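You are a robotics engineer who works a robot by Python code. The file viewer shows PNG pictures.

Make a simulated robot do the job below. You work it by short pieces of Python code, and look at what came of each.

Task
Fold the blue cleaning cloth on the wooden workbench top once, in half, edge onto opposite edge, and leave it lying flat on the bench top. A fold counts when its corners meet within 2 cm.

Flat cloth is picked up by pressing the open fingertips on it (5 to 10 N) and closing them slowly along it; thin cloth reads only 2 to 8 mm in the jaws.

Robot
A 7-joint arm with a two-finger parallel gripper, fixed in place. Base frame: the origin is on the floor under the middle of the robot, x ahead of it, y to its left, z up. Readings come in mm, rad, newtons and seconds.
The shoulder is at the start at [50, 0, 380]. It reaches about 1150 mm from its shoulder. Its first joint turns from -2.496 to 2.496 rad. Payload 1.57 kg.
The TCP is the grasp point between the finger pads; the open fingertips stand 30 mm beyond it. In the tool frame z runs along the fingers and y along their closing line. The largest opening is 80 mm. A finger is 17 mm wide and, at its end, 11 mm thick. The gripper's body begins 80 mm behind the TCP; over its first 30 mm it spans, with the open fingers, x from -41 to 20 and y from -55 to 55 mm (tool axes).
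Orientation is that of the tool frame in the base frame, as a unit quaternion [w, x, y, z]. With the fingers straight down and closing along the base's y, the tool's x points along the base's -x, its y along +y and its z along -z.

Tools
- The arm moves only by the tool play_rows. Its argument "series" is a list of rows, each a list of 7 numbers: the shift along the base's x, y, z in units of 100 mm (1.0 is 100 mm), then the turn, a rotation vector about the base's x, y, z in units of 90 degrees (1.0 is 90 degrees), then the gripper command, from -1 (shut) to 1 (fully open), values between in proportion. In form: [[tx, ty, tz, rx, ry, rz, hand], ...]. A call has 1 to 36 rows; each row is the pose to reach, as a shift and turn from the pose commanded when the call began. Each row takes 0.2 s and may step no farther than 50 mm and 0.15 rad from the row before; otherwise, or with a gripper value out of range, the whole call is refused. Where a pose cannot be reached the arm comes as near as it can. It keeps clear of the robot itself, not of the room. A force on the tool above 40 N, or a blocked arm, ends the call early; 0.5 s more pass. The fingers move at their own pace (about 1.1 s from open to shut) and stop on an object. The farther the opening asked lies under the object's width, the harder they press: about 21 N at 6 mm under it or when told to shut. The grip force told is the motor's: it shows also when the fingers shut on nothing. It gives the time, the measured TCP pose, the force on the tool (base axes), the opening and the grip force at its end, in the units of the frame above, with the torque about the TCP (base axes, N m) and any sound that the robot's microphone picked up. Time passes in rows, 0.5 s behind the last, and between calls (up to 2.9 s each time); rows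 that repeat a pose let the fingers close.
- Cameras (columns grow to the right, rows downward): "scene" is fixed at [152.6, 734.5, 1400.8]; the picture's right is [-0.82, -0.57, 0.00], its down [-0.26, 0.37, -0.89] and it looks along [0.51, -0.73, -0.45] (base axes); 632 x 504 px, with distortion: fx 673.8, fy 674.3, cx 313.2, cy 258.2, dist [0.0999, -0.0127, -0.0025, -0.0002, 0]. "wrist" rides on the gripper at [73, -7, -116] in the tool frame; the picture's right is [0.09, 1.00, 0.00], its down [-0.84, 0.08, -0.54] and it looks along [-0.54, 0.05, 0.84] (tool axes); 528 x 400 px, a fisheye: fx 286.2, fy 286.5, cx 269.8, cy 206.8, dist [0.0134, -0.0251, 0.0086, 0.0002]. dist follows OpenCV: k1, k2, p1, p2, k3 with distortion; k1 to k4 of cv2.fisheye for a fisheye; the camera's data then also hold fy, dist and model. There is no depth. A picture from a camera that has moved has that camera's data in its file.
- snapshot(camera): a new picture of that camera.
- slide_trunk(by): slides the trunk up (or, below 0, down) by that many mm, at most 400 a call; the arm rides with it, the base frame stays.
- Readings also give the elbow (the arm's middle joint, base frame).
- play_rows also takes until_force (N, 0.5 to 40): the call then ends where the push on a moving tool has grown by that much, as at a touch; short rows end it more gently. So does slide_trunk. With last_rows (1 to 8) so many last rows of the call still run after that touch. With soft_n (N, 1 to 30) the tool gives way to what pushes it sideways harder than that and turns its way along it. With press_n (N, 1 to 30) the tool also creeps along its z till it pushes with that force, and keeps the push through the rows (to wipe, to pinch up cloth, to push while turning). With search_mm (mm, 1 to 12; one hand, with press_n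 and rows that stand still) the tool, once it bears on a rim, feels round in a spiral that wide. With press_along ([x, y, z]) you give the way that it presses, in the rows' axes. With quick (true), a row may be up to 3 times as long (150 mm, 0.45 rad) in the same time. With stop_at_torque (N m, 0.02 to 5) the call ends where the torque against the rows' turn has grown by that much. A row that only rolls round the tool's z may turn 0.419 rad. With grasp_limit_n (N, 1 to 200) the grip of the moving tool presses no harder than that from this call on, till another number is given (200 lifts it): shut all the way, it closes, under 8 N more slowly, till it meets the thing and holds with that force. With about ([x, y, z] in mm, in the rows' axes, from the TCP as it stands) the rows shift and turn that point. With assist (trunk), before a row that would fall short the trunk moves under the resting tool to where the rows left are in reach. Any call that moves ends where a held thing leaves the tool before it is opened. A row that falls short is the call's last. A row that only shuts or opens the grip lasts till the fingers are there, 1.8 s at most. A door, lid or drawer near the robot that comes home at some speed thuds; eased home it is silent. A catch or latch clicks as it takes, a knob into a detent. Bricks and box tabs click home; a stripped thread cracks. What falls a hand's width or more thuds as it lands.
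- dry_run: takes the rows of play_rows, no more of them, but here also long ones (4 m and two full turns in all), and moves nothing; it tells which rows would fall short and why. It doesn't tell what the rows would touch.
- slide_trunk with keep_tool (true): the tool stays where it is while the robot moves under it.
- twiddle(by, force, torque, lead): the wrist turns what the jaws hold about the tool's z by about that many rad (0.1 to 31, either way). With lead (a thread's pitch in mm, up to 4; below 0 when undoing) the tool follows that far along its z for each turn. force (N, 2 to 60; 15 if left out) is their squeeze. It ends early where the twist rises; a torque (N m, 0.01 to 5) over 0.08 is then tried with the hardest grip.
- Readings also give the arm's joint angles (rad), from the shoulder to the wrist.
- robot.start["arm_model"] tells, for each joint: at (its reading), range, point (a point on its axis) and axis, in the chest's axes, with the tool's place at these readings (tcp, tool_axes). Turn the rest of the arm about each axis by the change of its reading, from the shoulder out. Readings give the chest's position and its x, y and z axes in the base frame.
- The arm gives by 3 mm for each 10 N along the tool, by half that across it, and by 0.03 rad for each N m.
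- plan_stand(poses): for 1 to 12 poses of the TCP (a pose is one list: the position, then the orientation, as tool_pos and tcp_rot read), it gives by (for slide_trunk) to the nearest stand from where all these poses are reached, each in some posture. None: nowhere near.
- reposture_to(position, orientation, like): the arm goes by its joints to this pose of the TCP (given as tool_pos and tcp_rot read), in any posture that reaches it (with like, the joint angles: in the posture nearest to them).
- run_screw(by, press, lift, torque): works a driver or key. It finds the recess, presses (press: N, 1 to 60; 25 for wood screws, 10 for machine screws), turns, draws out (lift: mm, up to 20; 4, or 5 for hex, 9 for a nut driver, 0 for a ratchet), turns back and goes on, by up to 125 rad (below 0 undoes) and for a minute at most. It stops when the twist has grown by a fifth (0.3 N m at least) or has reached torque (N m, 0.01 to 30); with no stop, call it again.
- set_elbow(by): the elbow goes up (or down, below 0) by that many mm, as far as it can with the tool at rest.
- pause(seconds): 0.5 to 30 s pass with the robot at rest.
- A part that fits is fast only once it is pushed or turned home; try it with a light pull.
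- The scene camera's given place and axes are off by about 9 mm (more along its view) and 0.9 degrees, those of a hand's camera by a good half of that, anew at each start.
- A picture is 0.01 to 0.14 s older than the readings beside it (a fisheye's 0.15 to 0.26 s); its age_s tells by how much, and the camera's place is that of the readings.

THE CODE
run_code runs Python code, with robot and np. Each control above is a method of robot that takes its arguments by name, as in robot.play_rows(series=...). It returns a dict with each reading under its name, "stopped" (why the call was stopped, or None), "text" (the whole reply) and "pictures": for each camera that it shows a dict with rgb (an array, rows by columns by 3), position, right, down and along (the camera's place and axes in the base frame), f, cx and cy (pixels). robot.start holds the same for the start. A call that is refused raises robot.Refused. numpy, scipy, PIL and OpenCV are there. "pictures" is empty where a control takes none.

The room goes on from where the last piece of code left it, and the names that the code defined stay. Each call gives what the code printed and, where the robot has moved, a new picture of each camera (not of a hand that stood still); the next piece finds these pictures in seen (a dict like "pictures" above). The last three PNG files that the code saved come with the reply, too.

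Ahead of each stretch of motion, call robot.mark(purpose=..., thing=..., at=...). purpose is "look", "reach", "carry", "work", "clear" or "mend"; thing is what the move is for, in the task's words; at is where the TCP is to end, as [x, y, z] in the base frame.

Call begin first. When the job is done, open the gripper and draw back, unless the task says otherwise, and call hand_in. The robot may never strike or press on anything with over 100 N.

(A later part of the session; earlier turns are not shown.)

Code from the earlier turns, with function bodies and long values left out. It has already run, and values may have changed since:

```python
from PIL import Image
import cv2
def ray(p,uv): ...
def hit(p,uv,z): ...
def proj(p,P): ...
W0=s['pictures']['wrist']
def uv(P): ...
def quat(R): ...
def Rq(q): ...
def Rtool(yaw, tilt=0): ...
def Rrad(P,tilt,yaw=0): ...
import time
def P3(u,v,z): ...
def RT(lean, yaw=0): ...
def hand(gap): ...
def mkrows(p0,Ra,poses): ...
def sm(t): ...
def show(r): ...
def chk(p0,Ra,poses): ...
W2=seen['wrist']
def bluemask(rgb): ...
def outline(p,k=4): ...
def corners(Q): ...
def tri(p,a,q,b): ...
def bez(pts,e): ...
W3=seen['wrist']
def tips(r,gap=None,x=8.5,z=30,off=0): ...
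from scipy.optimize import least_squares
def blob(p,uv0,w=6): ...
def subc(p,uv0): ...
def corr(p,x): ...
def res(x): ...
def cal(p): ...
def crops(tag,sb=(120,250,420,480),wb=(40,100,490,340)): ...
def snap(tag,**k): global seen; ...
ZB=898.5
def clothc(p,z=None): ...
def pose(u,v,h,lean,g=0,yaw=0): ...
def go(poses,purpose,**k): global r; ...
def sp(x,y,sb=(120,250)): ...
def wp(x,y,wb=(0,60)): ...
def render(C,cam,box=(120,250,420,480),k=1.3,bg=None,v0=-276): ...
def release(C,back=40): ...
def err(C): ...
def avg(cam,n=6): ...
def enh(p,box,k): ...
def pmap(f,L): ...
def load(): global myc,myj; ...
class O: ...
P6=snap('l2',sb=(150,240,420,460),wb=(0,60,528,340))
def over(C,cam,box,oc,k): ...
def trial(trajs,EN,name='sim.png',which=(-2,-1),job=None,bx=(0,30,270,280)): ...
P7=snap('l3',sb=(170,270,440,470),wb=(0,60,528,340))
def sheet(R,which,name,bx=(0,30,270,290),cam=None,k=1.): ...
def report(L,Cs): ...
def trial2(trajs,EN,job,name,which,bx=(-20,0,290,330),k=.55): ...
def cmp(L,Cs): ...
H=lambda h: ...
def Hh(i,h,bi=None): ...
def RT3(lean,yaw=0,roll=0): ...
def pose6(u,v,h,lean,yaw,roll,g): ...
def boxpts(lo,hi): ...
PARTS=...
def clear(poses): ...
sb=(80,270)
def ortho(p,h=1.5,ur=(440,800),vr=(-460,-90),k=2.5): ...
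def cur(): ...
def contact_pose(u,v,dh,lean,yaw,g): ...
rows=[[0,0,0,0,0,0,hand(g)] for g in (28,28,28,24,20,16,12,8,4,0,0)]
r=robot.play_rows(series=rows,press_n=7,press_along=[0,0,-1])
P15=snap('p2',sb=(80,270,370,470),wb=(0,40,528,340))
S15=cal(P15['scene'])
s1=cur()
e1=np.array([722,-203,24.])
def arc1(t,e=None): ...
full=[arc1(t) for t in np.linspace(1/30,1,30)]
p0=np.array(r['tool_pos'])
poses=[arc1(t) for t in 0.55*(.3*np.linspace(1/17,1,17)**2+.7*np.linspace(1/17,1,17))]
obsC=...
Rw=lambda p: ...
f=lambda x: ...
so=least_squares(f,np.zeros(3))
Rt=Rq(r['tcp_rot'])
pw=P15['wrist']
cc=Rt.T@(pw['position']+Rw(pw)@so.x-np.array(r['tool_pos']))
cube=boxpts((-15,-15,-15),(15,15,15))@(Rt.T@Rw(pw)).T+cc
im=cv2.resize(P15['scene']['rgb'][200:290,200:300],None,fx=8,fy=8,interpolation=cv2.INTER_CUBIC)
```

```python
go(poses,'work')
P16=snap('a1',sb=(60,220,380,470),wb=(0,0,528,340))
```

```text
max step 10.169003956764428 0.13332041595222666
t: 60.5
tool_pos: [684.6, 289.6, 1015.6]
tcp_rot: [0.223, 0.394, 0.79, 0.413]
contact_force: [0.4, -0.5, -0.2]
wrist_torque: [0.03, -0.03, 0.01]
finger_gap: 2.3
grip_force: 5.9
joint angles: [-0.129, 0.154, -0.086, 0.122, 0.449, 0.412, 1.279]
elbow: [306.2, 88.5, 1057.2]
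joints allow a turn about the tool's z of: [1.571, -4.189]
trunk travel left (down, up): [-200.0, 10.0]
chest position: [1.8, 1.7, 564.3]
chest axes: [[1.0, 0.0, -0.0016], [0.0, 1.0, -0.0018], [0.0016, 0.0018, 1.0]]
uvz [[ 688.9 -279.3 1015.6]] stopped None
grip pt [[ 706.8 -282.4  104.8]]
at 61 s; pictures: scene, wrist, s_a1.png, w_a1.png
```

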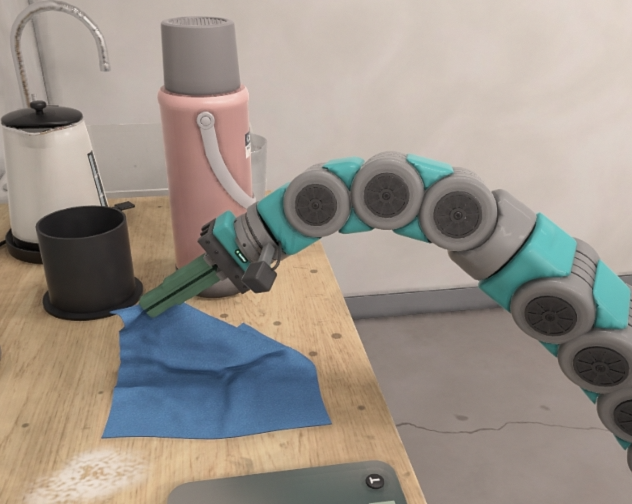

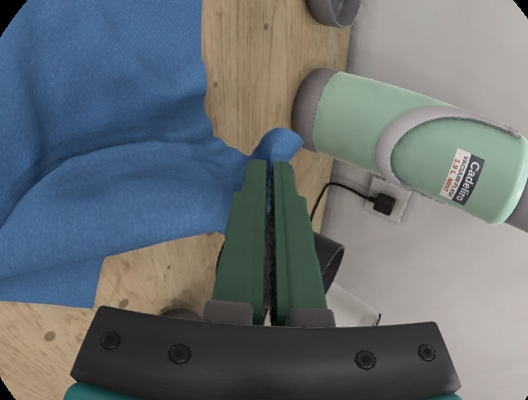

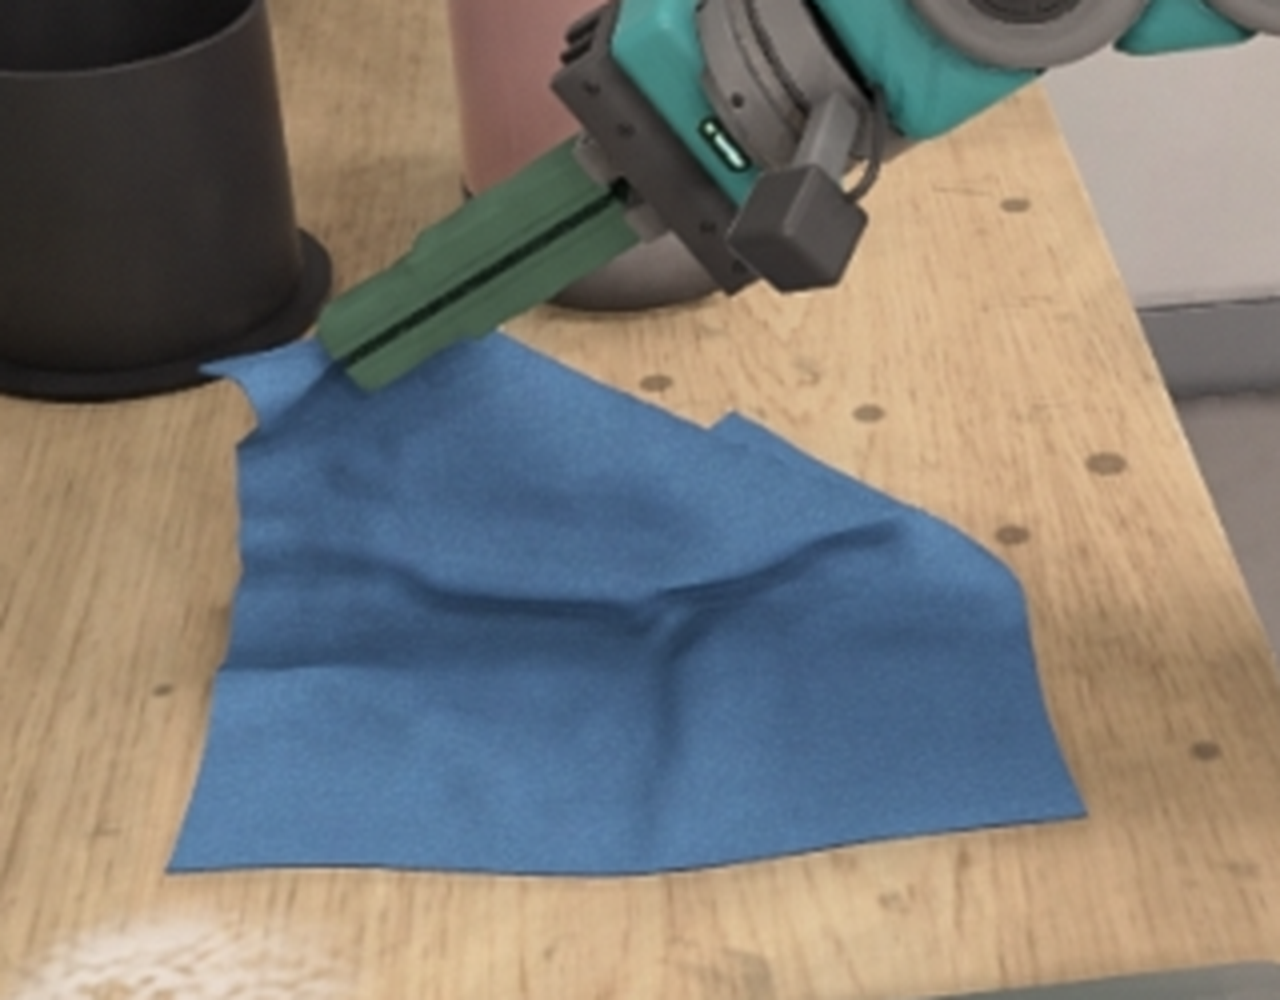

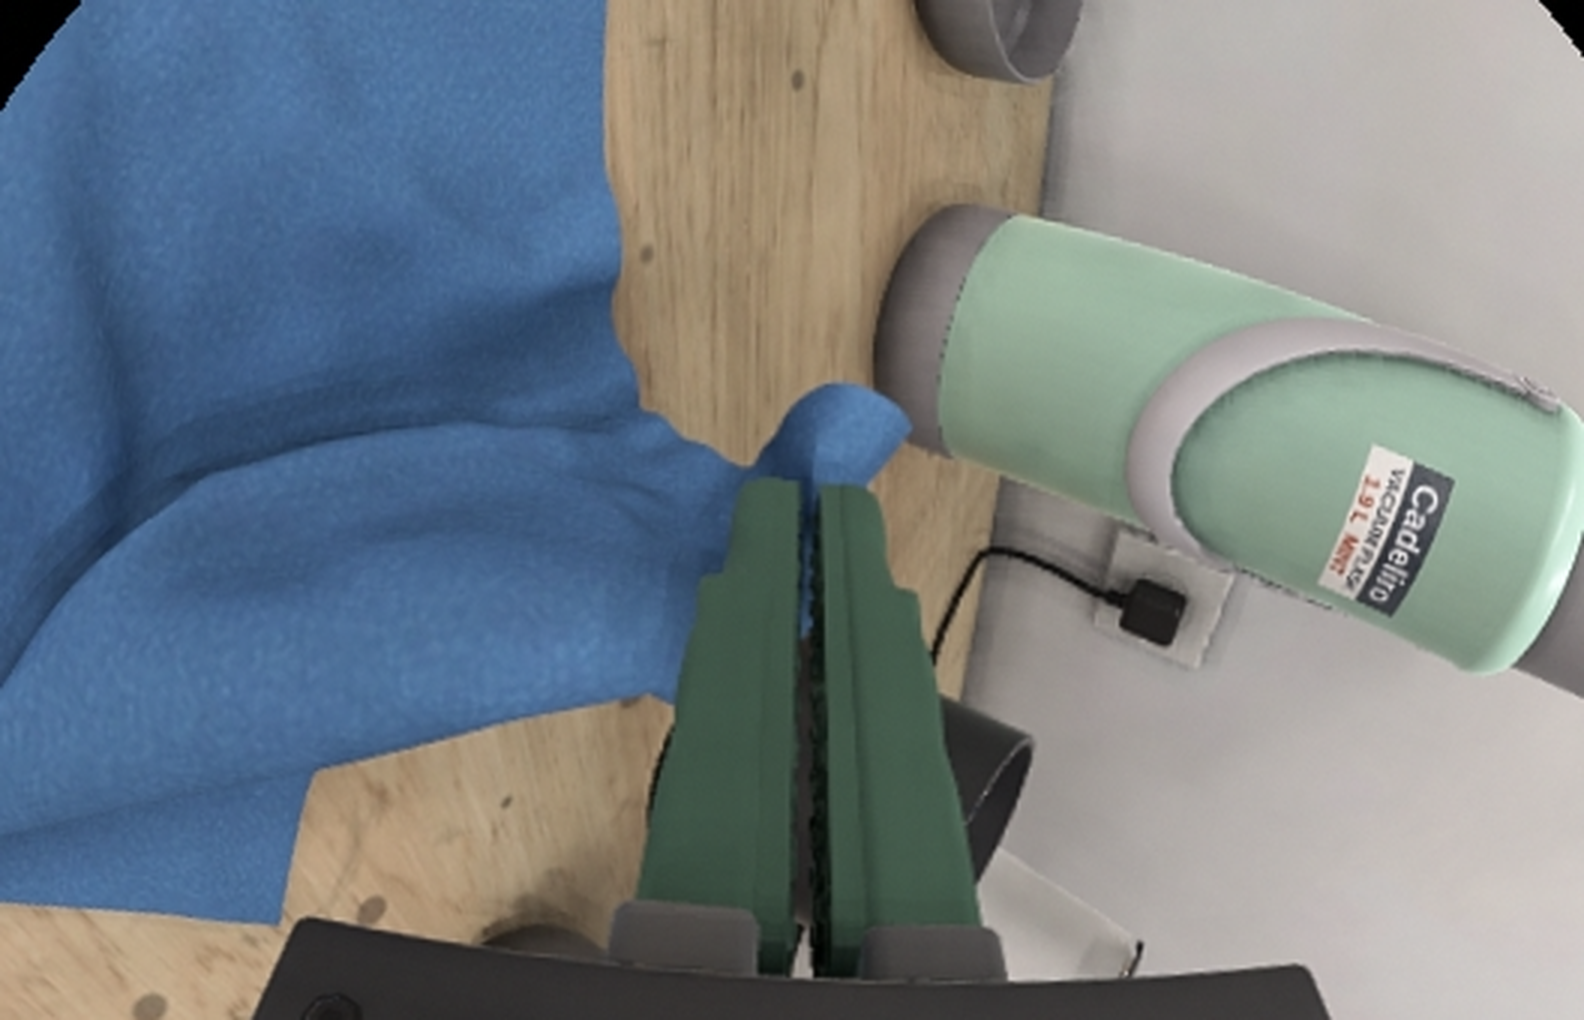

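```python
poses=[arc1(t) for t in np.linspace(.55,.94,13)[1:]]
if clear(poses)>10: go(poses,'work')
P17=snap('a2',sb=(70,290,350,470),wb=(0,0,528,340))
```

```text
room {'flask': (146, 'body'), 'pot': (183, 'body'), 'bench': (50, 'cam'), 'scale': (48, 'cam')}
max step 11.130292982493186 0.1082943177869914
t: 63.6
tool_pos: [639.4, 348.9, 956.8]
tcp_rot: [0.39, -0.076, 0.876, 0.272]
contact_force: [0.7, 0.1, 0.8]
wrist_torque: [-0.02, 0.02, 0.0]
finger_gap: 2.3
grip_force: 6.3
joint angles: [-0.302, 0.098, -0.075, 0.248, 0.482, 0.302, 0.14]
elbow: [259.1, 113.2, 1059.7]
joints allow a turn about the tool's z of: [2.967, -3.316]
trunk travel left (down, up): [-200.0, 10.0]
chest position: [1.6, 1.8, 564.3]
chest axes: [[1.0, 0.0, -0.0013], [0.0, 1.0, -0.002], [0.0013, 0.002, 1.0]]
uvz [[ 698.8 -205.4  956.8]] stopped None
grip pt [[ 717.2 -207.1   46.3]]
at 64 s; pictures: scene, wrist, s_a2.png, w_a2.png
```

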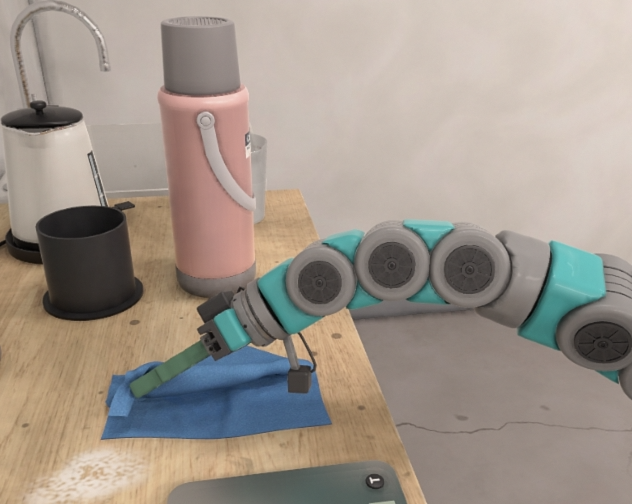

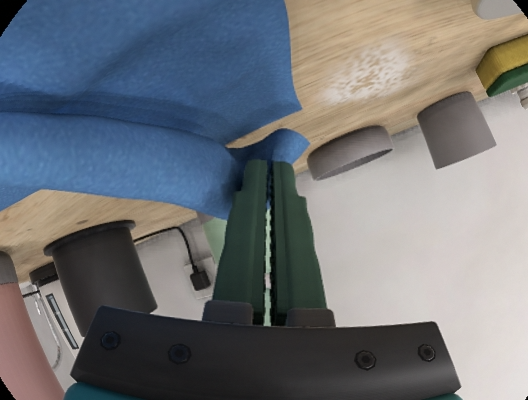

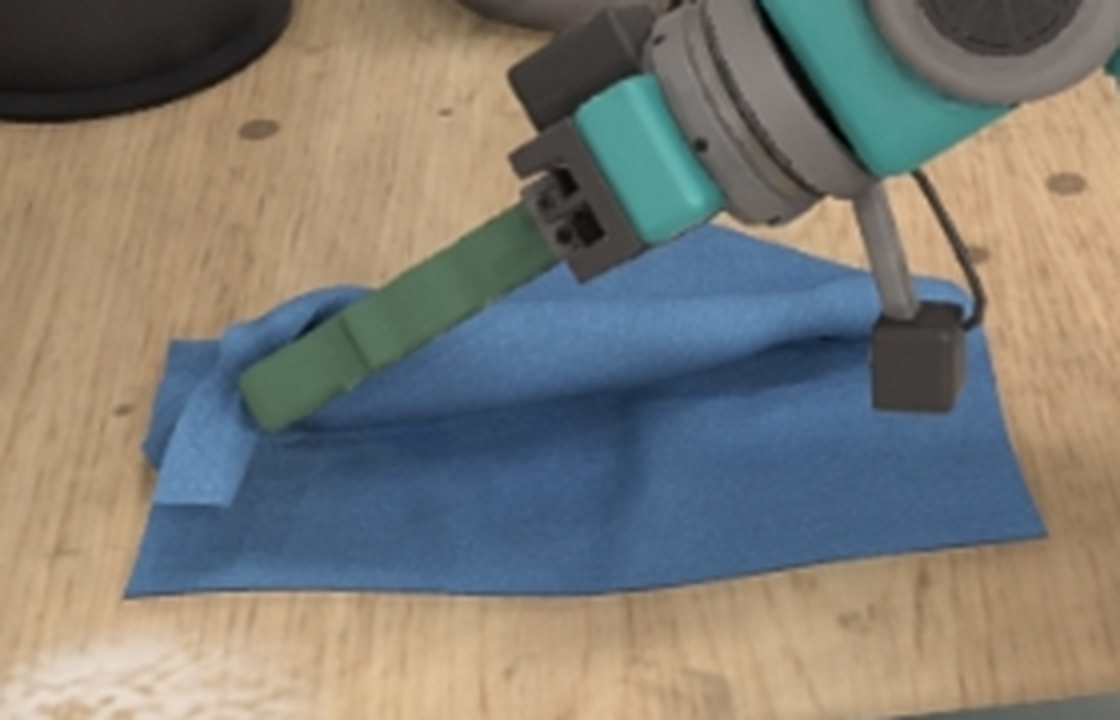

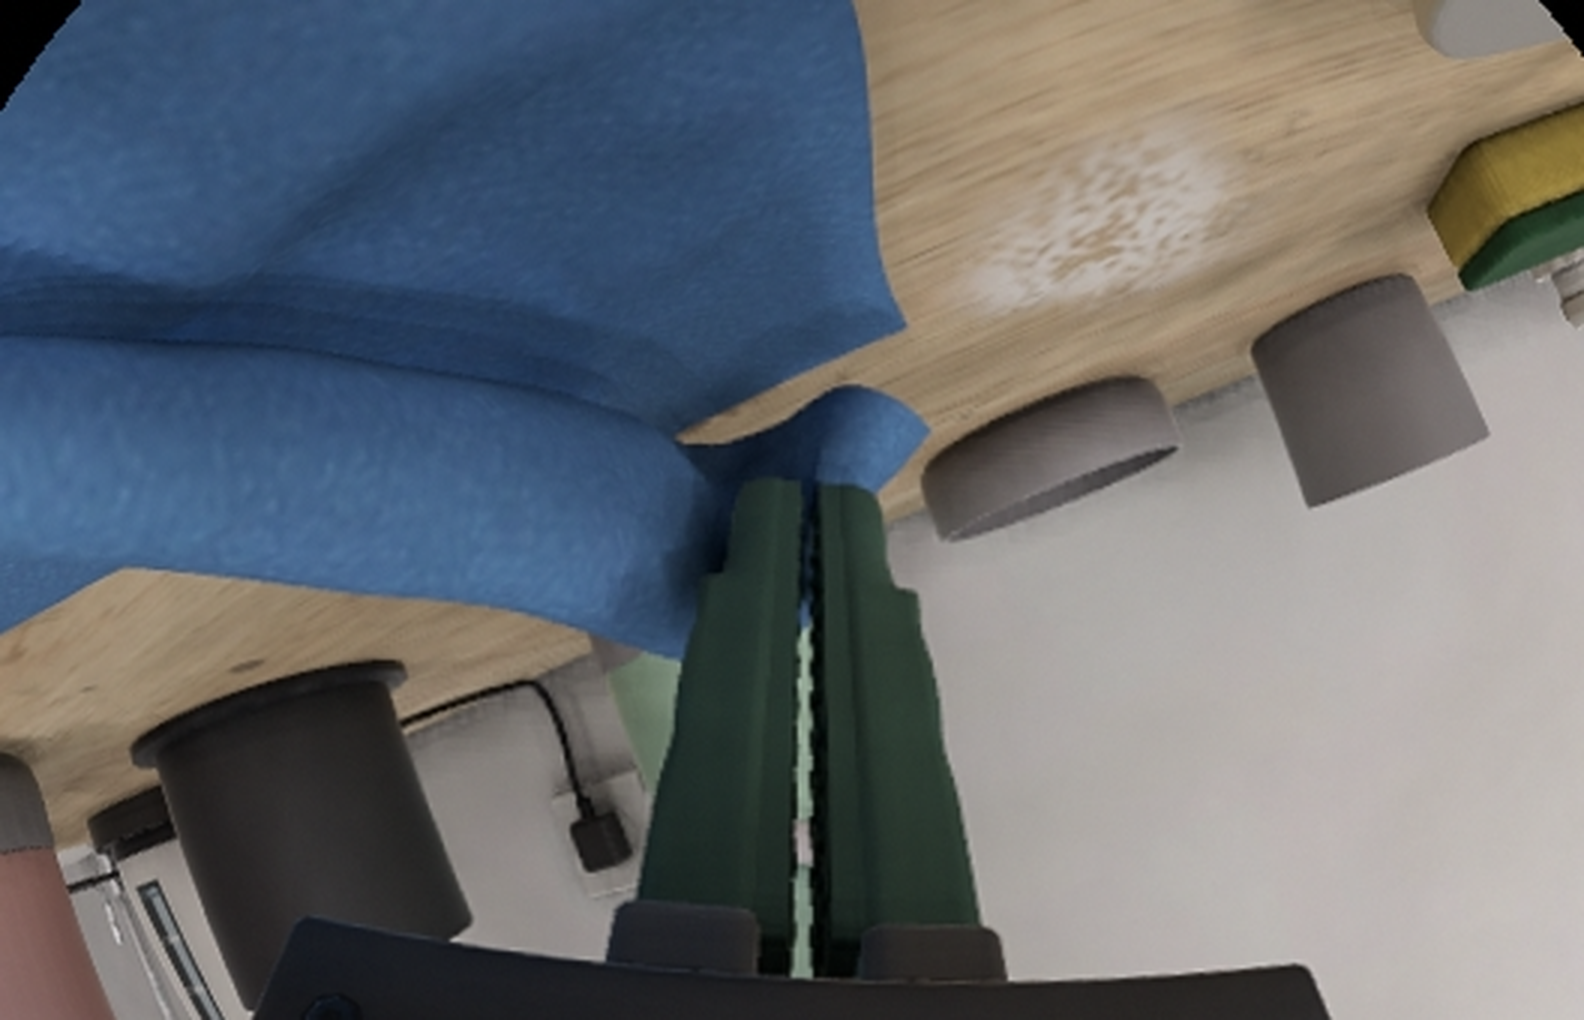

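```python
A17=avg('scene',6); B17=avg('wrist',4); S17=cal(A17); W17=cal(B17); sb=(70,290); wb=(0,0)
for n,a,b in [('tipA',(232,503),(931,430)),('tipB',(155,503),(931,430)),('FL',(123,598),(907,326)),('low',(155,503),(850,384))]:
    print(n,(tri(S17,sp(*a,sb),W17,wp(*b,wb))-[0,0,ZB]).ravel())
print('apex',uv(hit(S17,[sp(168,340,sb)],ZB+10)),'NL',uv(hit(S17,[sp(1048,535,sb)],ZB+1.5)))
a=Image.fromarray(A17['rgb']).crop((90,350,180,445)); a.resize((a.width*10,a.height*10),Image.BICUBIC).save('z1.png')
a=Image.fromarray((255*(B17['rgb']/255.)**.7).astype(np.uint8)).crop((190,90,330,220)); a.resize((a.width*7,a.height*7),Image.BICUBIC).save('z2.png')
```

```text
tipA [ 733.  -175.9   30.1  733.6 -179.1   34.1]
tipB [ 753.1 -180.5   29.2  753.2 -181.1   30. ]
FL [ 764.1 -177.1    1.8  764.4 -177.8    2.7]
low [ 756.4 -196.9   16.3  755.8 -194.    12.5]
apex [[ 762.8 -281.   908.5]] NL [[ 515.8 -161.4  900. ]]
at 64 s; pictures: z1.png, z2.png
```

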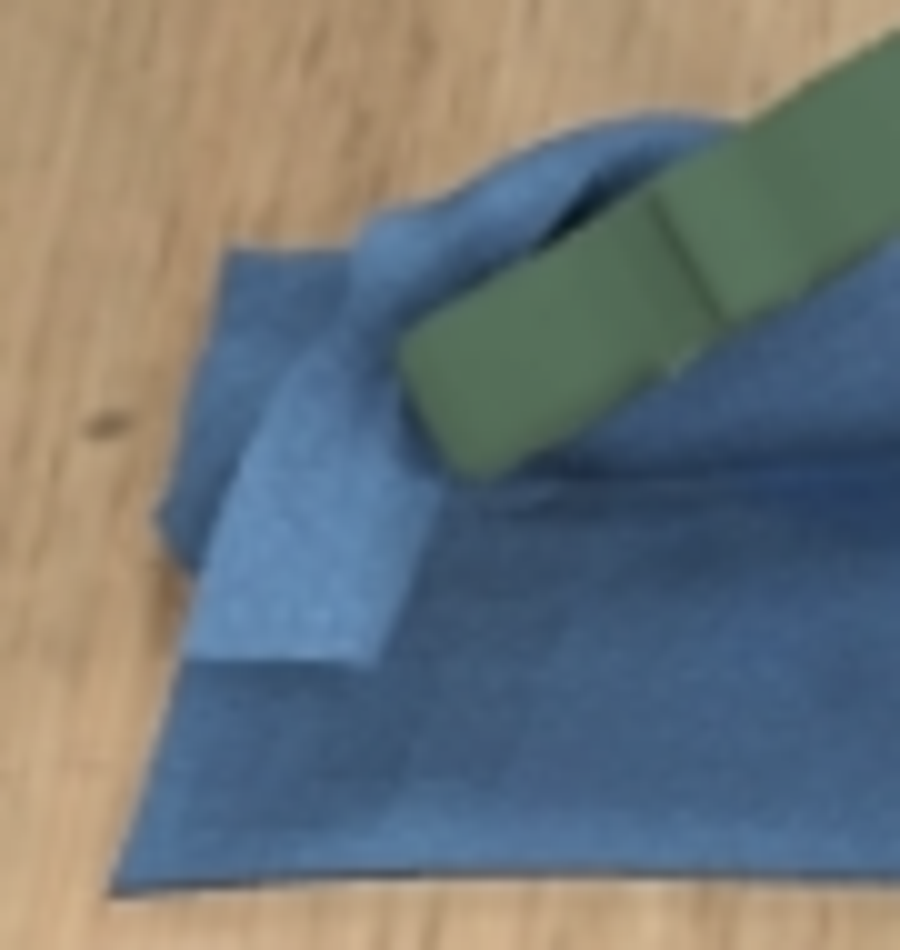

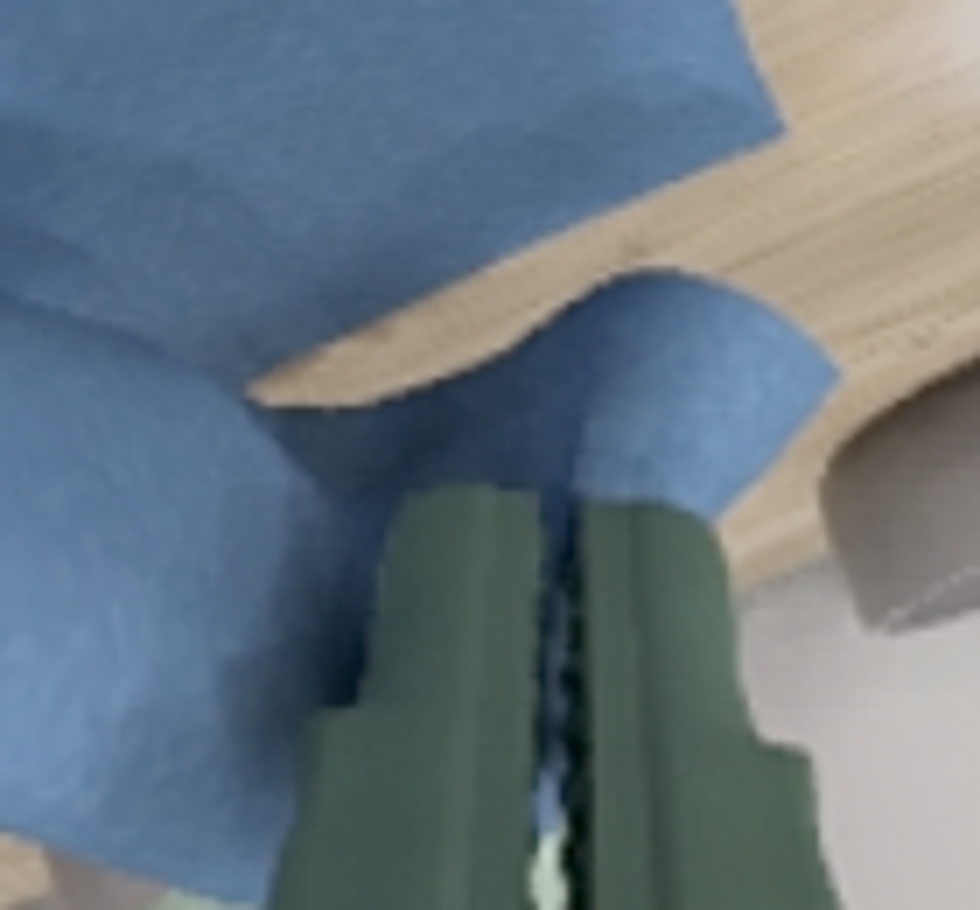

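```python
def dens(p,n=200):
    p=np.array(p,float); l=np.r_[0,np.cumsum(np.linalg.norm(np.diff(p,axis=0),axis=1))]; t=np.linspace(0,l[-1],n); return np.c_[np.interp(t,l,p[:,0]),np.interp(t,l,p[:,1])]
wc=dens([(245,400),(330,408),(420,388),(520,338),(600,285),(660,268),(760,300),(838,373)])/7+[190,90]-.5
for a in [(225,247),(212,310),(200,360),(180,450),(158,520),(180,562),(370,662),(280,660),(185,655)]:
    q=np.array(a)/10+[90,350]-.5; T=np.array([tri(S17,q,W17,w) for w in wc]); d=np.linalg.norm(T[:,0]-T[:,1],axis=1)
    ks=[k for k in range(len(d)) if d[k]<=d[max(0,k-1):k+2].min() and d[k]<6]
    print(a,[(int(k),(T[k].mean(0)-[0,0,ZB]).round().tolist(),round(d[k],1)) for k in ks])
print('bottom far edge',uv(hit(W17,np.array([(783,128),(600,215),(400,320),(250,392)])/7+[190,90]-.5,ZB+2))[:,:2].tolist())
S16=cal(P16['scene'])
Image.fromarray(np.hstack([ortho(S17,k=2),ortho(S16,k=2)])).save('o.png')
```

```text
(225, 247) []
(212, 310) []
(200, 360) []
(180, 450) [(0, [763.0, -243.0, 6.0], np.float64(5.8))]
(158, 520) [(30, [764.0, -231.0, 9.0], np.float64(0.0))]
(180, 562) [(61, [760.0, -219.0, 12.0], np.float64(0.1))]
(370, 662) [(135, [737.0, -190.0, 19.0], np.float64(0.3))]
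(280, 660) [(120, [747.0, -197.0, 15.0], np.float64(0.0)), (176, [744.0, -183.0, 25.0], np.float64(0.0))]
(185, 655) [(106, [758.0, -203.0, 12.0], np.float64(0.1)), (194, [754.0, -182.0, 28.0], np.float64(0.0))]
bottom far edge [[765.350576070986, -178.0680873670131], [765.9828950349553, -198.75220804752834], [768.3277941624814, -223.33074083733413], [767.2069537848394, -241.75228176936142]]
at 64 s; pictures: o.png
```

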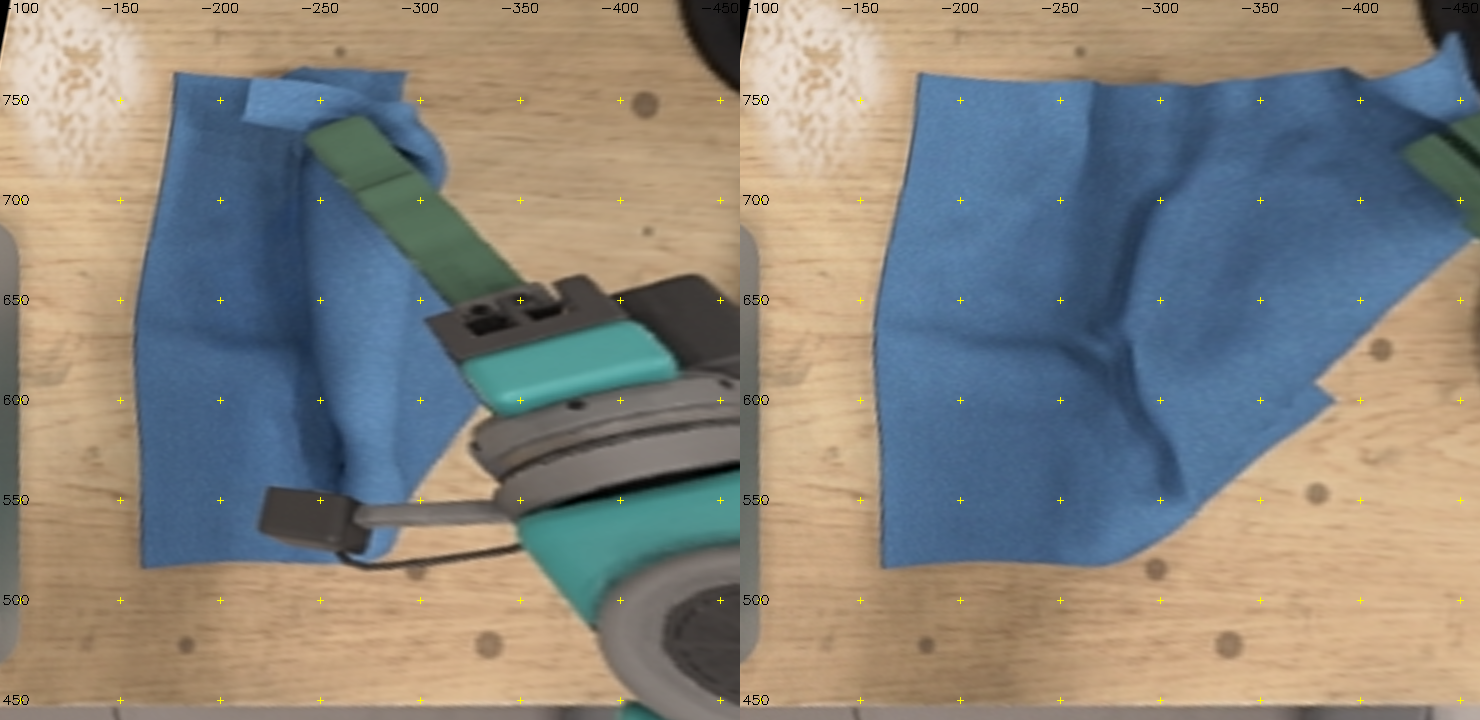

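```python
open('myj.py','a').write('''
def real1(k):
    C=myc.Cloth(**k); N=C.N; h0=C.h; a=np.radians(-4.5); Rz=np.array([[np.cos(a),-np.sin(a),0],[np.sin(a),np.cos(a),0],[0,0,1]])
    C.x=(C.x-C.x[N-1]*[1,1,0])@Rz.T+[764,97,0]; C.run(.05); e1,e2=Rz[:,0],Rz[:,1]; gap=28
    q=C.x[0]-e1*46+e2*22; rel=C.x-q; s=rel@e1; w=rel@e2; k=np.nonzero((s>-15)&(s<9)&(abs(w)<gap/2+5))[0]
    C.fix=k; x0=C.x[k].copy(); w=w[k]
    def fn(t):
        f=1-0.88*t; wi=np.clip(w,-gap/2,gap/2); y=x0+((f-1)*wi)[:,None]*e2; y[:,2]+=(gap/2-abs(wi))*np.sqrt(1-f*f); return y,None
    C.run(.3,lambda t:fn(t**1.5))
    R=RR(55,-4.5); o=np.array([q[0],q[1],0])+R@[8.5,0,-8]; k=k[abs(w)<16]; C.fix=k; C.loc=(C.x[k]-o)@R; C.g6=np.r_[o,55,-4.5,0]
    e=np.array([722,73,22.5]); pts=[]
    for t in np.linspace(.2,.94,16):
        tr=min(1,t/.9); pts.append(np.r_[myc.bez([(679,-99,12),(716,-102,110),e+[-25,-10,135],e],t),55+2*tr,-5,-150*tr])
    move6(C,pts,2.2); move6(C,[C.g6],.1); return C.__dict__
def farend(C):
    X=C.x[:C.N]; k=X[:,1].argmin(); return np.r_[X[-1,1]-X[k,1],X[0]-X[-1]]
def fix1(a):
    C,p=a; C=mk(C); xs=[C.x.copy()]
    move6(C,[np.array(q,float)+[0,276,-1.5,0,0,0] for q in p['pts']],p['T']); move6(C,[C.g6],.1); xs.append(C.x.copy()); e1=farend(C)
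    release6(C,d=p.get('out',(-25,35,12)),gap=p.get('og',12)); xs.append(C.x.copy())
    return e1,np.r_[farend(C)[0],errT(C)],C.cor()[[0,2]].copy(),xs,C.__dict__
''')
load()
LR=[dict(c=10,shear=.1,mu=.35,muc=.8,lin=1,cs=.3,ky=.08,kf=2.,sy=.06,N=25),dict(c=12,shear=.1,mu=.35,muc=.8,lin=1,cs=.3,ky=.04,kf=2.,sy=.03,N=25),dict(c=11,shear=.05,mu=.4,muc=.8,lin=1,cs=.3,ky=.06,kf=3.,sy=.1,N=25),dict(c=13,shear=.08,mu=.35,muc=.7,lin=1,cs=.3,ky=.015,kf=2.,sy=.02,N=25)]
t=time.time(); RS1=pmap(myj.real1,LR); print(time.time()-t)
np.set_printoptions(precision=0,suppress=True)
bx=(80,330,350,450); row=[cv2.resize(A17['rgb'][bx[1]:bx[3],bx[0]:bx[2]],None,fx=2.2,fy=2.2)]
for d in RS1:
    C=myj.mk(d); print(myj.farend(C),C.cor()[:,:2].ravel()-[0,276]*4); row.append(render(C,S17,bx,k=2.2)[:row[0].shape[0],:row[0].shape[1]])
row=[cv2.resize(x,row[0].shape[1::-1]) for x in row]+[np.zeros_like(row[0])]
Image.fromarray(np.vstack([np.hstack(row[i:i+2]) for i in (0,2,4)])).save('cmp.png')
```

```text
31.334880352020264
[117. -15. -27.  15.] [ 772. -165.  757. -192.  520. -177.  624. -366.]
[120. -13. -22.  17.] [ 770. -168.  757. -189.  518. -175.  622. -366.]
[118. -11. -23.  15.] [ 768. -169.  757. -192.  516. -174.  619. -365.]
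[122. -13. -16.  16.] [ 769. -173.  757. -190.  517. -170.  620. -366.]
at 64 s; pictures: cmp.png
```

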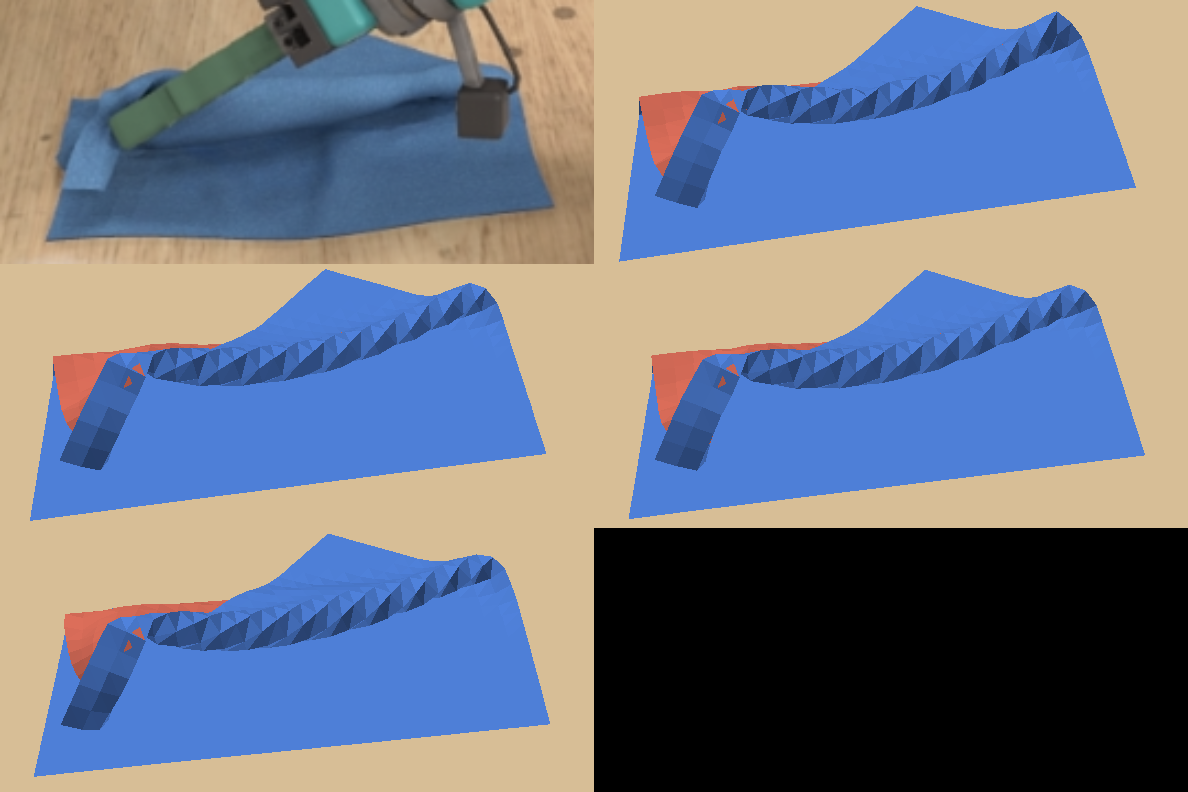

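```python
load()
LR2=[{**LR[0],'mu':.6},{**LR[1],'mu':.7,'muc':1.1},{**LR[3],'mu':.7,'muc':1.0},{**LR[2],'mu':.6,'c':9}]
RS1=pmap(myj.real1,LR2)
for d in RS1:
    C=myj.mk(d); print(myj.farend(C),C.cor()[:,:2].ravel()-[0,276]*4)
o_=(57,-5,-150)
tr={'down':dict(pts=[(722,-203,24,*o_)],T=.3),
    'right':dict(pts=[(719,-222,44,*o_),(722,-226,24,*o_)],T=.5),
    'loop':dict(pts=[(716,-245,62,*o_),(716,-280,62,*o_),(718,-245,52,*o_),(722,-212,24,*o_)],T=1.3),
    'loop2':dict(pts=[(716,-250,72,57,-5,-135),(716,-305,68,57,-5,-110),(718,-255,60,57,-5,-140),(722,-212,24,*o_)],T=1.6)}
RX=trial2(tr,RS1,myj.fix1,'sim.png',(1,2),bx=(-10,20,280,200),k=1.0)
```

```text
[115. -10.  -3.  17.] [ 767. -186.  757. -189.  515. -161.  619. -361.]
[115.  -9.  -3.  18.] [ 766. -184.  757. -188.  514. -160.  615. -360.]
[115.  -9.  -3.  17.] [ 765. -184.  756. -187.  514. -159.  615. -360.]
[115. -11. -19.   9.] [ 766. -183.  755. -202.  514. -163.  614. -358.]
0 down     [115.  -2.   1.  17.] [ 115.  -13.   18.    6.  120. -190.    0.] [767.  91. 515. 115.] 27.0
0 right    [115. -21.  -6.   8.] [ 115.  -11.    4.    3.  119. -190.    0.] [767.  91. 515. 115.] 32.0
0 loop     [115.  -8. -16.   3.] [ 115.    2.   -5.    2.  116. -193.    0.] [767.  91. 515. 114.] 23.0
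0 loop2    [115.  -2. -29.   5.] [ 115.    2.   -7.    7.  115. -197.    0.] [767.  91. 515. 114.] 27.0
1 down     [115.  -8.  11.  10.] [ 115.    0.   15.    9.  119. -189.    0.] [766.  92. 514. 116.] 21.0
1 right    [118. -22.  -6.  10.] [ 115.   -6.   10.    6.  118. -190.    0.] [766.  92. 514. 116.] 30.0
1 loop     [119. -13.   0.   4.] [ 116.    4.    7.    8.  117. -192.    0.] [766.  92. 514. 116.] 21.0
1 loop2    [116.  -1. -28.   3.] [ 116.    6.  -17.    3.  117. -192.    0.] [766.  92. 514. 116.] 24.0
2 down     [115.  -9.  11.   7.] [ 114.    4.   14.   11.  121. -190.    0.] [765.  92. 514. 117.] 22.0
2 right    [116. -23.  -5.   9.] [ 115.    4.   11.   10.  119. -191.    0.] [765.  92. 514. 117.] 21.0
2 loop     [117. -10.   3.   8.] [ 115.    6.    7.   13.  117. -193.    0.] [765.  92. 514. 117.] 22.0
2 loop2    [119.  -9.   2.   8.] [ 116.    8.    4.   12.  117. -194.    0.] [765.  92. 514. 117.] 22.0
3 down     [115.  -5. -25.   4.] [ 115.    3.  -19.   13.  114. -187.    0.] [766.  93. 514. 113.] 24.0
3 right    [115.  -7. -14.  10.] [ 115.  -21.   -8.   23.  112. -189.    0.] [766.  94. 514. 113.] 31.0
3 loop     [115.  -7. -37.   3.] [ 115.   -3.  -37.    3.  112. -190.    0.] [766.  94. 514. 113.] 26.0
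3 loop2    [115.  -9. -49.   6.] [ 115.   -5.  -48.    4.  111. -189.    0.] [766.  94. 514. 113.] 26.0
113.85287547111511
at 64 s; pictures: sim.png
```

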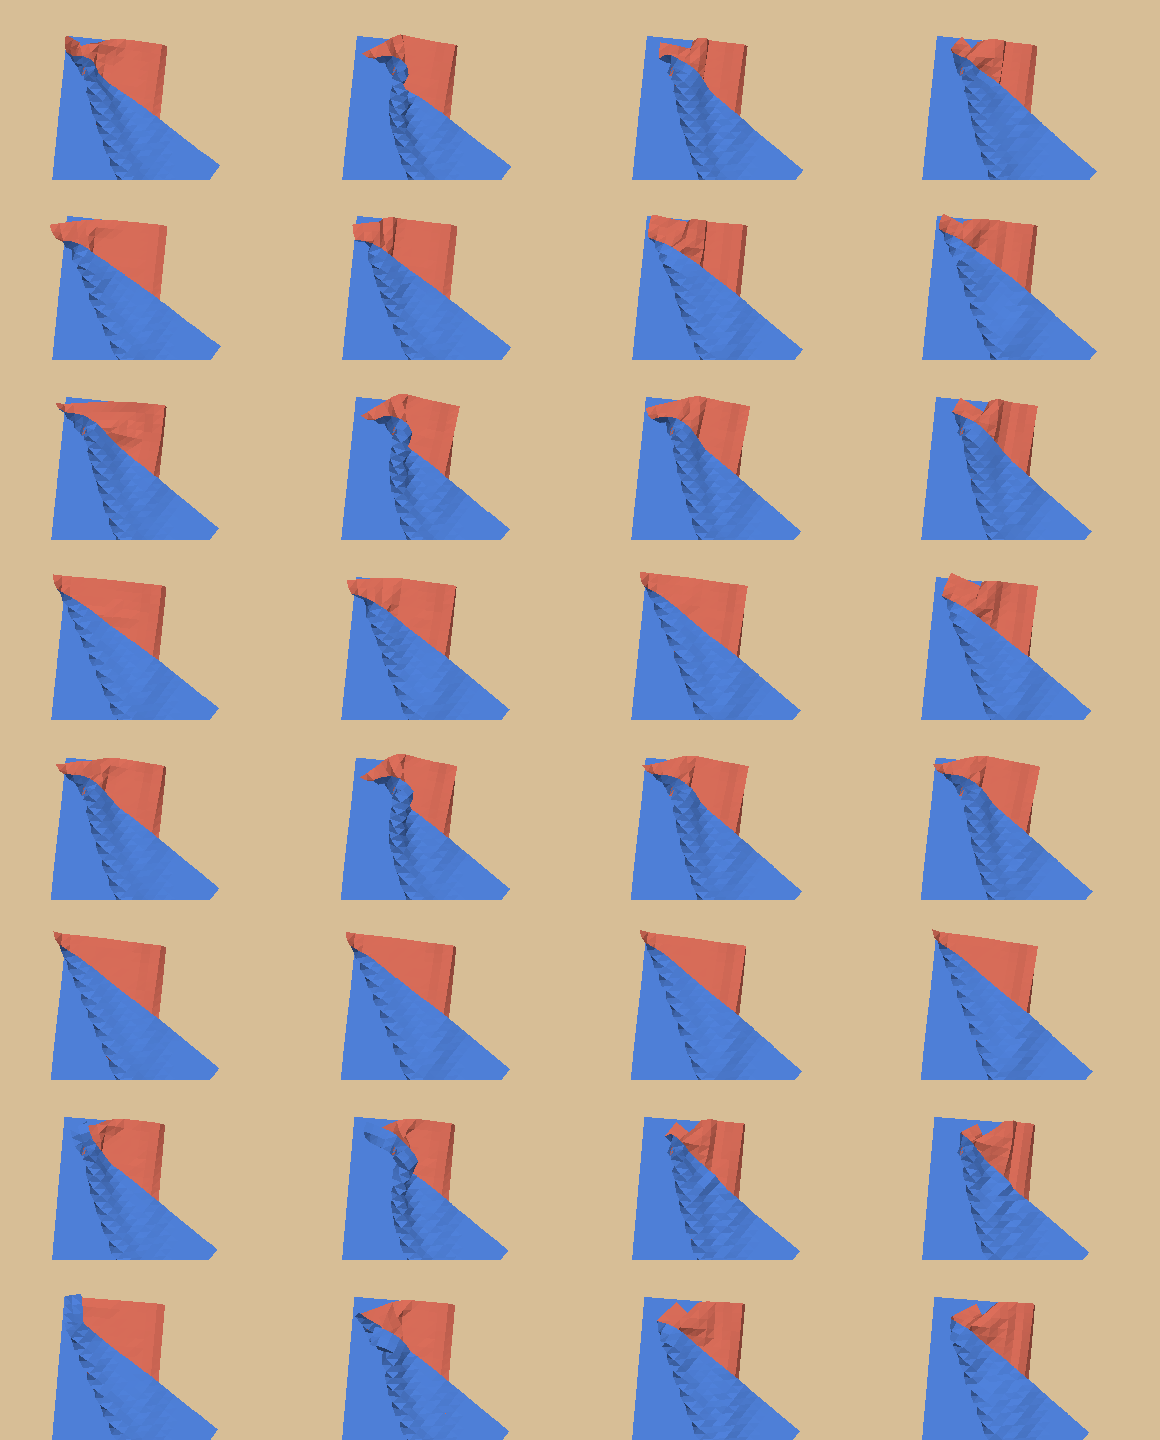

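```python
src_j=open('myj.py').read()
a=src_j.index('def real1(k):'); b=src_j.index('def farend')
open('myj.py','a').write('\n'+src_j[a:b].replace('real1','real2').replace('(716,-102,110),e+[-25,-10,135]','(716,-102,118),e+[-25,-2,146]'))
load()
LR3=[{**LR[0],'mu':.55},{**LR[1],'mu':.55,'muc':1.0},{**LR[3],'mu':.5,'muc':.9},{**LR[1],'mu':.42,'c':11}]
RS1=pmap(myj.real2,LR3)
for d in RS1:
    C=myj.mk(d); print(myj.farend(C),C.cor()[:,:2].ravel()-[0,276]*4)
def swing(vmin,hmin,rb,R=80,vf=-293,ve=-208):
    p=[(714,-228,80,57,-5,-140),(711,-262,100,57,-5,-118),(709,-300,98,57,-8,-95),(709,vmin+5,hmin+14,57,-10,rb+5),(710,vmin,hmin,57,-10,rb)]
    for a,u,ro in ((105,711,rb-15),(85,712,-105),(65,714,-125),(45,717,-142),(28,720,-150)):
        p.append((u,vf+R*np.cos(np.radians(a)),8+R*np.sin(np.radians(a)),57,-5,ro))
    return p+[(722,ve,24,57,-5,-150)]
tr={'down':dict(pts=[(722,-203,24,*o_)],T=.3),'s325':dict(pts=swing(-325,76,-85),T=2.2),'s345':dict(pts=swing(-345,66,-70),T=2.4),'s345R':dict(pts=swing(-345,66,-70,R=72,ve=-214),T=2.4)}
RX=trial2(tr,RS1,myj.fix1,'sim.png',(1,2),bx=(-10,20,280,290),k=.7)
```

```text
[115. -10.  -5.  17.] [ 767. -186.  757. -191.  516. -162.  620. -354.]
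[115.  -9.  -0.  21.] [ 767. -185.  757. -185.  515. -162.  616. -356.]
[114.  -9.  -3.  18.] [ 766. -185.  757. -188.  515. -161.  617. -356.]
[115. -13. -15.  16.] [ 769. -176.  756. -190.  517. -172.  626. -358.]
0 down     [115.  -2.  -2.  18.] [ 115.    5.   13.    8.  121. -182.    0.] [767.  90. 516. 114.] 26.0
0 s325     [119.  -8. -27.  12.] [ 120.   -4.  -34.    9.  119. -196.    0.] [767.  90. 516. 113.] 38.0
0 s345     [119.  -9. -29.  13.] [ 121.   -4.  -31.    7.  119. -197.    0.] [767.  90. 516. 113.] 38.0
0 s345R    [125.  -8. -47.   9.] [ 125.   -1.  -52.   13.  116. -200.    0.] [767.  90. 516. 113.] 36.0
1 down     [114. -16.  14.   5.] [ 114.  -12.   17.   -0.  117. -185.    0.] [767.  91. 515. 114.] 25.0
1 s325     [122.  -3. -24.   6.] [ 121.    5.  -33.    8.  113. -194.    0.] [767.  92. 515. 114.] 31.0
1 s345     [123.  -1. -13.  14.] [ 124.    9.   -3.   11.  113. -194.    0.] [767.  92. 515. 114.] 22.0
1 s345R    [125. -14. -24.   7.] [ 125.   -9.  -25.    5.  109. -199.    0.] [767.  92. 515. 114.] 36.0
2 down     [115. -15.  13.   6.] [ 115.    5.   13.    7.  121. -187.    0.] [766.  91. 515. 115.] 21.0
2 s325     [123. -14. -12.   5.] [ 123.   -7.  -13.    4.  120. -198.    0.] [766.  91. 515. 115.] 34.0
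2 s345     [122.  -1. -16.   4.] [ 122.    6.  -19.    7.  121. -198.    0.] [766.  91. 515. 115.] 29.0
2 s345R    [125.  -8. -17.   3.] [ 125.   14.  -12.    8.  116. -202.    0.] [766.  91. 515. 115.] 21.0
3 down     [115.  -7. -26.  11.] [ 115.   -2.    5.   14.  110. -185.    0.] [770. 101. 517. 104.] 27.0
3 s325     [125.  -7. -44.  11.] [ 126.   -6.  -52.    9.  105. -199.    0.] [770. 100. 517. 104.] 33.0
3 s345     [125.  -7. -42.  11.] [ 126.   -5.  -50.   10.  106. -199.    0.] [770. 100. 517. 104.] 34.0
3 s345R    [125. -10. -52.  10.] [ 126.   -6.  -57.   10.  105. -204.    0.] [770. 100. 517. 104.] 31.0
123.53069996833801
at 64 s; pictures: sim.png
```

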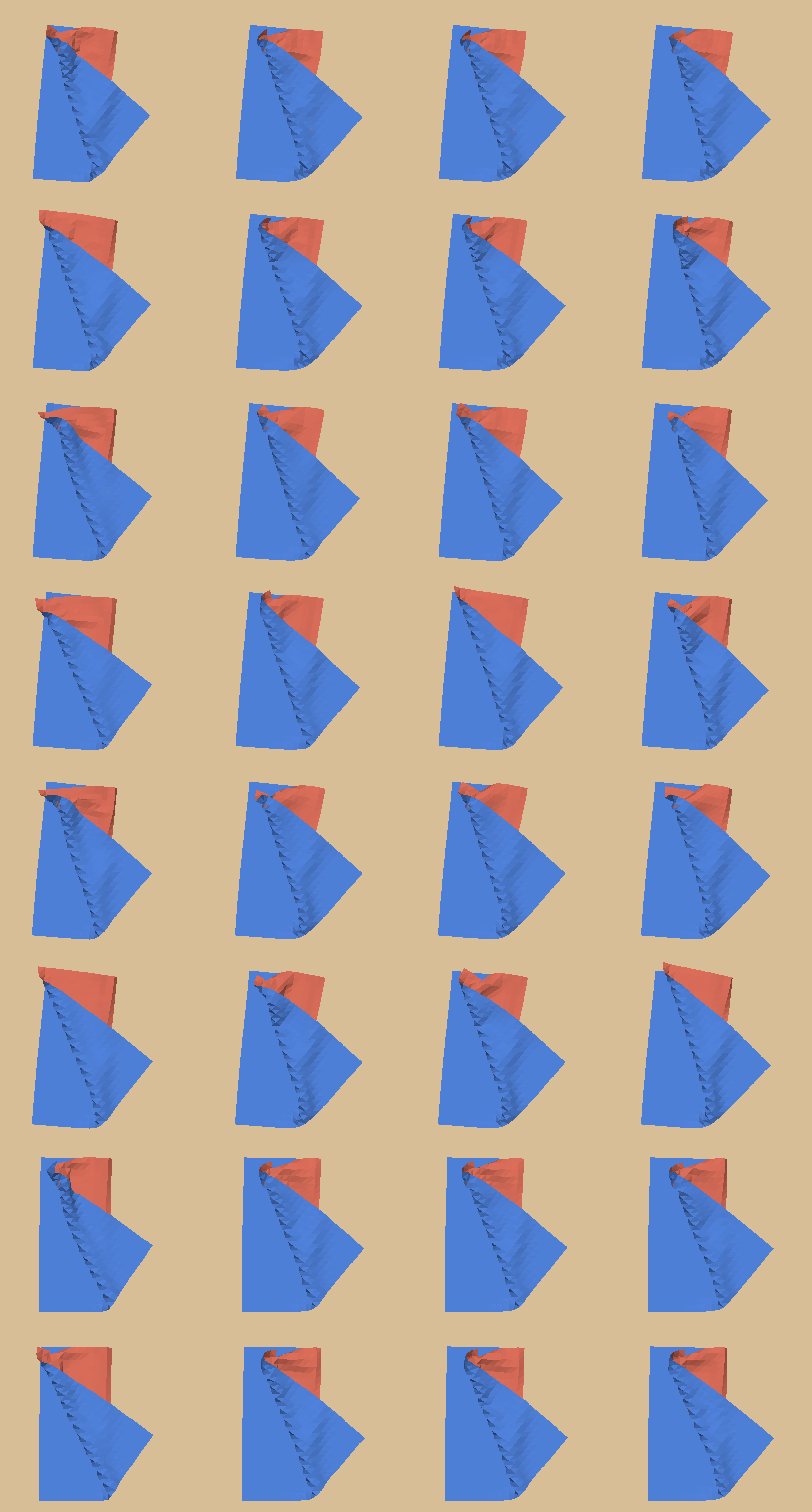

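```python
load()
def swing2(vmin,hmin,rb,d,hs=1.,end=True):
    p=[(714,-226,80,57,-5,-142),(711,-260,101,57,-5,-120),(709,-297,100,57,-8,-97),(709,vmin+7,hmin+12,57,-10,rb+3),(710,vmin,hmin,57,-10,rb)]
    k=1-d/98
    for t in (.5,.6,.7,.8,.88,.94)+((1,) if end else ()):
        q=bez([s1,np.array([716,-378,112]),e1+[-25,-10,135],e1],t)
        p.append((q[0]+2,-282-d+(q[1]+282)*k,max(8+(q[2]-8)*k,min(q[2],46)),57,-5,-150*min(1,t/.9)))
    return p
print(np.array(swing2(-328,78,-80,8)))
tr={'d5':dict(pts=swing2(-328,78,-80,5),T=2.2),'d8':dict(pts=swing2(-328,78,-80,8),T=2.2),'d8b':dict(pts=swing2(-345,68,-70,8),T=2.4),'d12':dict(pts=swing2(-340,70,-70,12),T=2.4)}
RX=trial2(tr,RS1,myj.fix1,'sim.png',(1,2),bx=(-10,20,280,200),k=.9)
```

```text
[[ 714. -226.   80.   57.   -5. -142.]
 [ 711. -260.  101.   57.   -5. -120.]
 [ 709. -297.  100.   57.   -8.  -97.]
 [ 709. -321.   90.   57.  -10.  -77.]
 [ 710. -328.   78.   57.  -10.  -80.]
 [ 707. -301.   98.   57.   -5.  -83.]
 [ 709. -278.   99.   57.   -5. -100.]
 [ 711. -256.   92.   57.   -5. -117.]
 [ 713. -238.   78.   57.   -5. -133.]
 [ 717. -226.   60.   57.   -5. -147.]
 [ 720. -221.   46.   57.   -5. -150.]
 [ 724. -217.   24.   57.   -5. -150.]]
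0 d5       [122.  -3.  -9.  10.] [ 125.   11.   -4.   11.  118. -196.    0.] [767.  90. 516. 113.] 22.0
0 d8       [125. -10. -38.  12.] [ 125.   10.   -7.   11.  116. -199.    0.] [767.  90. 516. 113.] 25.0
0 d8b      [125.  -9. -37.  12.] [ 125.   -5.   -2.    4.  116. -200.    0.] [767.  90. 516. 113.] 26.0
0 d12      [125. -13. -36.   3.] [ 125.   -8.  -37.    3.  111. -204.    0.] [767.  90. 516. 113.] 34.0
1 d5       [124.  -4. -10.   9.] [ 122.    8.   -1.   12.  113. -193.    0.] [767.  91. 515. 114.] 23.0
1 d8       [125.  -3. -14.  10.] [ 125.   12.  -10.   10.  110. -198.    0.] [767.  91. 515. 114.] 22.0
1 d8b      [125.  -3. -15.  10.] [ 125.   12.  -10.    9.  111. -198.    0.] [767.  92. 515. 114.] 22.0
1 d12      [126.  -4. -22.   9.] [ 126.   14.  -18.   12.  106. -202.    0.] [767.  91. 515. 114.] 23.0
2 d5       [122.  -3.  -8.   9.] [ 122.   12.   -2.   10.  120. -198.    0.] [766.  91. 515. 115.] 22.0
2 d8       [125. -11.  -6.   5.] [ 125.   12.   -9.    8.  117. -201.    0.] [766.  91. 515. 115.] 21.0
2 d8b      [125.  -9.  -6.   5.] [ 125.   13.  -10.    8.  116. -201.    0.] [766.  91. 515. 115.] 20.0
2 d12      [127.  -3. -23.   9.] [ 126.   15.  -15.   10.  113. -205.    0.] [766.  91. 515. 115.] 22.0
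3 d5       [125. -15. -47.   9.] [ 126.  -16.  -50.    3.  106. -197.    0.] [770. 100. 517. 104.] 34.0
3 d8       [126. -15. -49.   5.] [ 126.  -14.  -50.    3.  104. -201.    0.] [770.  99. 517. 104.] 38.0
3 d8b      [126. -16. -50.   4.] [ 126.  -14.  -50.    3.  104. -201.    0.] [770. 100. 517. 104.] 39.0
3 d12      [126. -10. -45.   3.] [ 126.   -5.  -45.    4.  100. -205.    0.] [770. 100. 517. 104.] 41.0
110.48949313163757
at 64 s; pictures: sim.png
```

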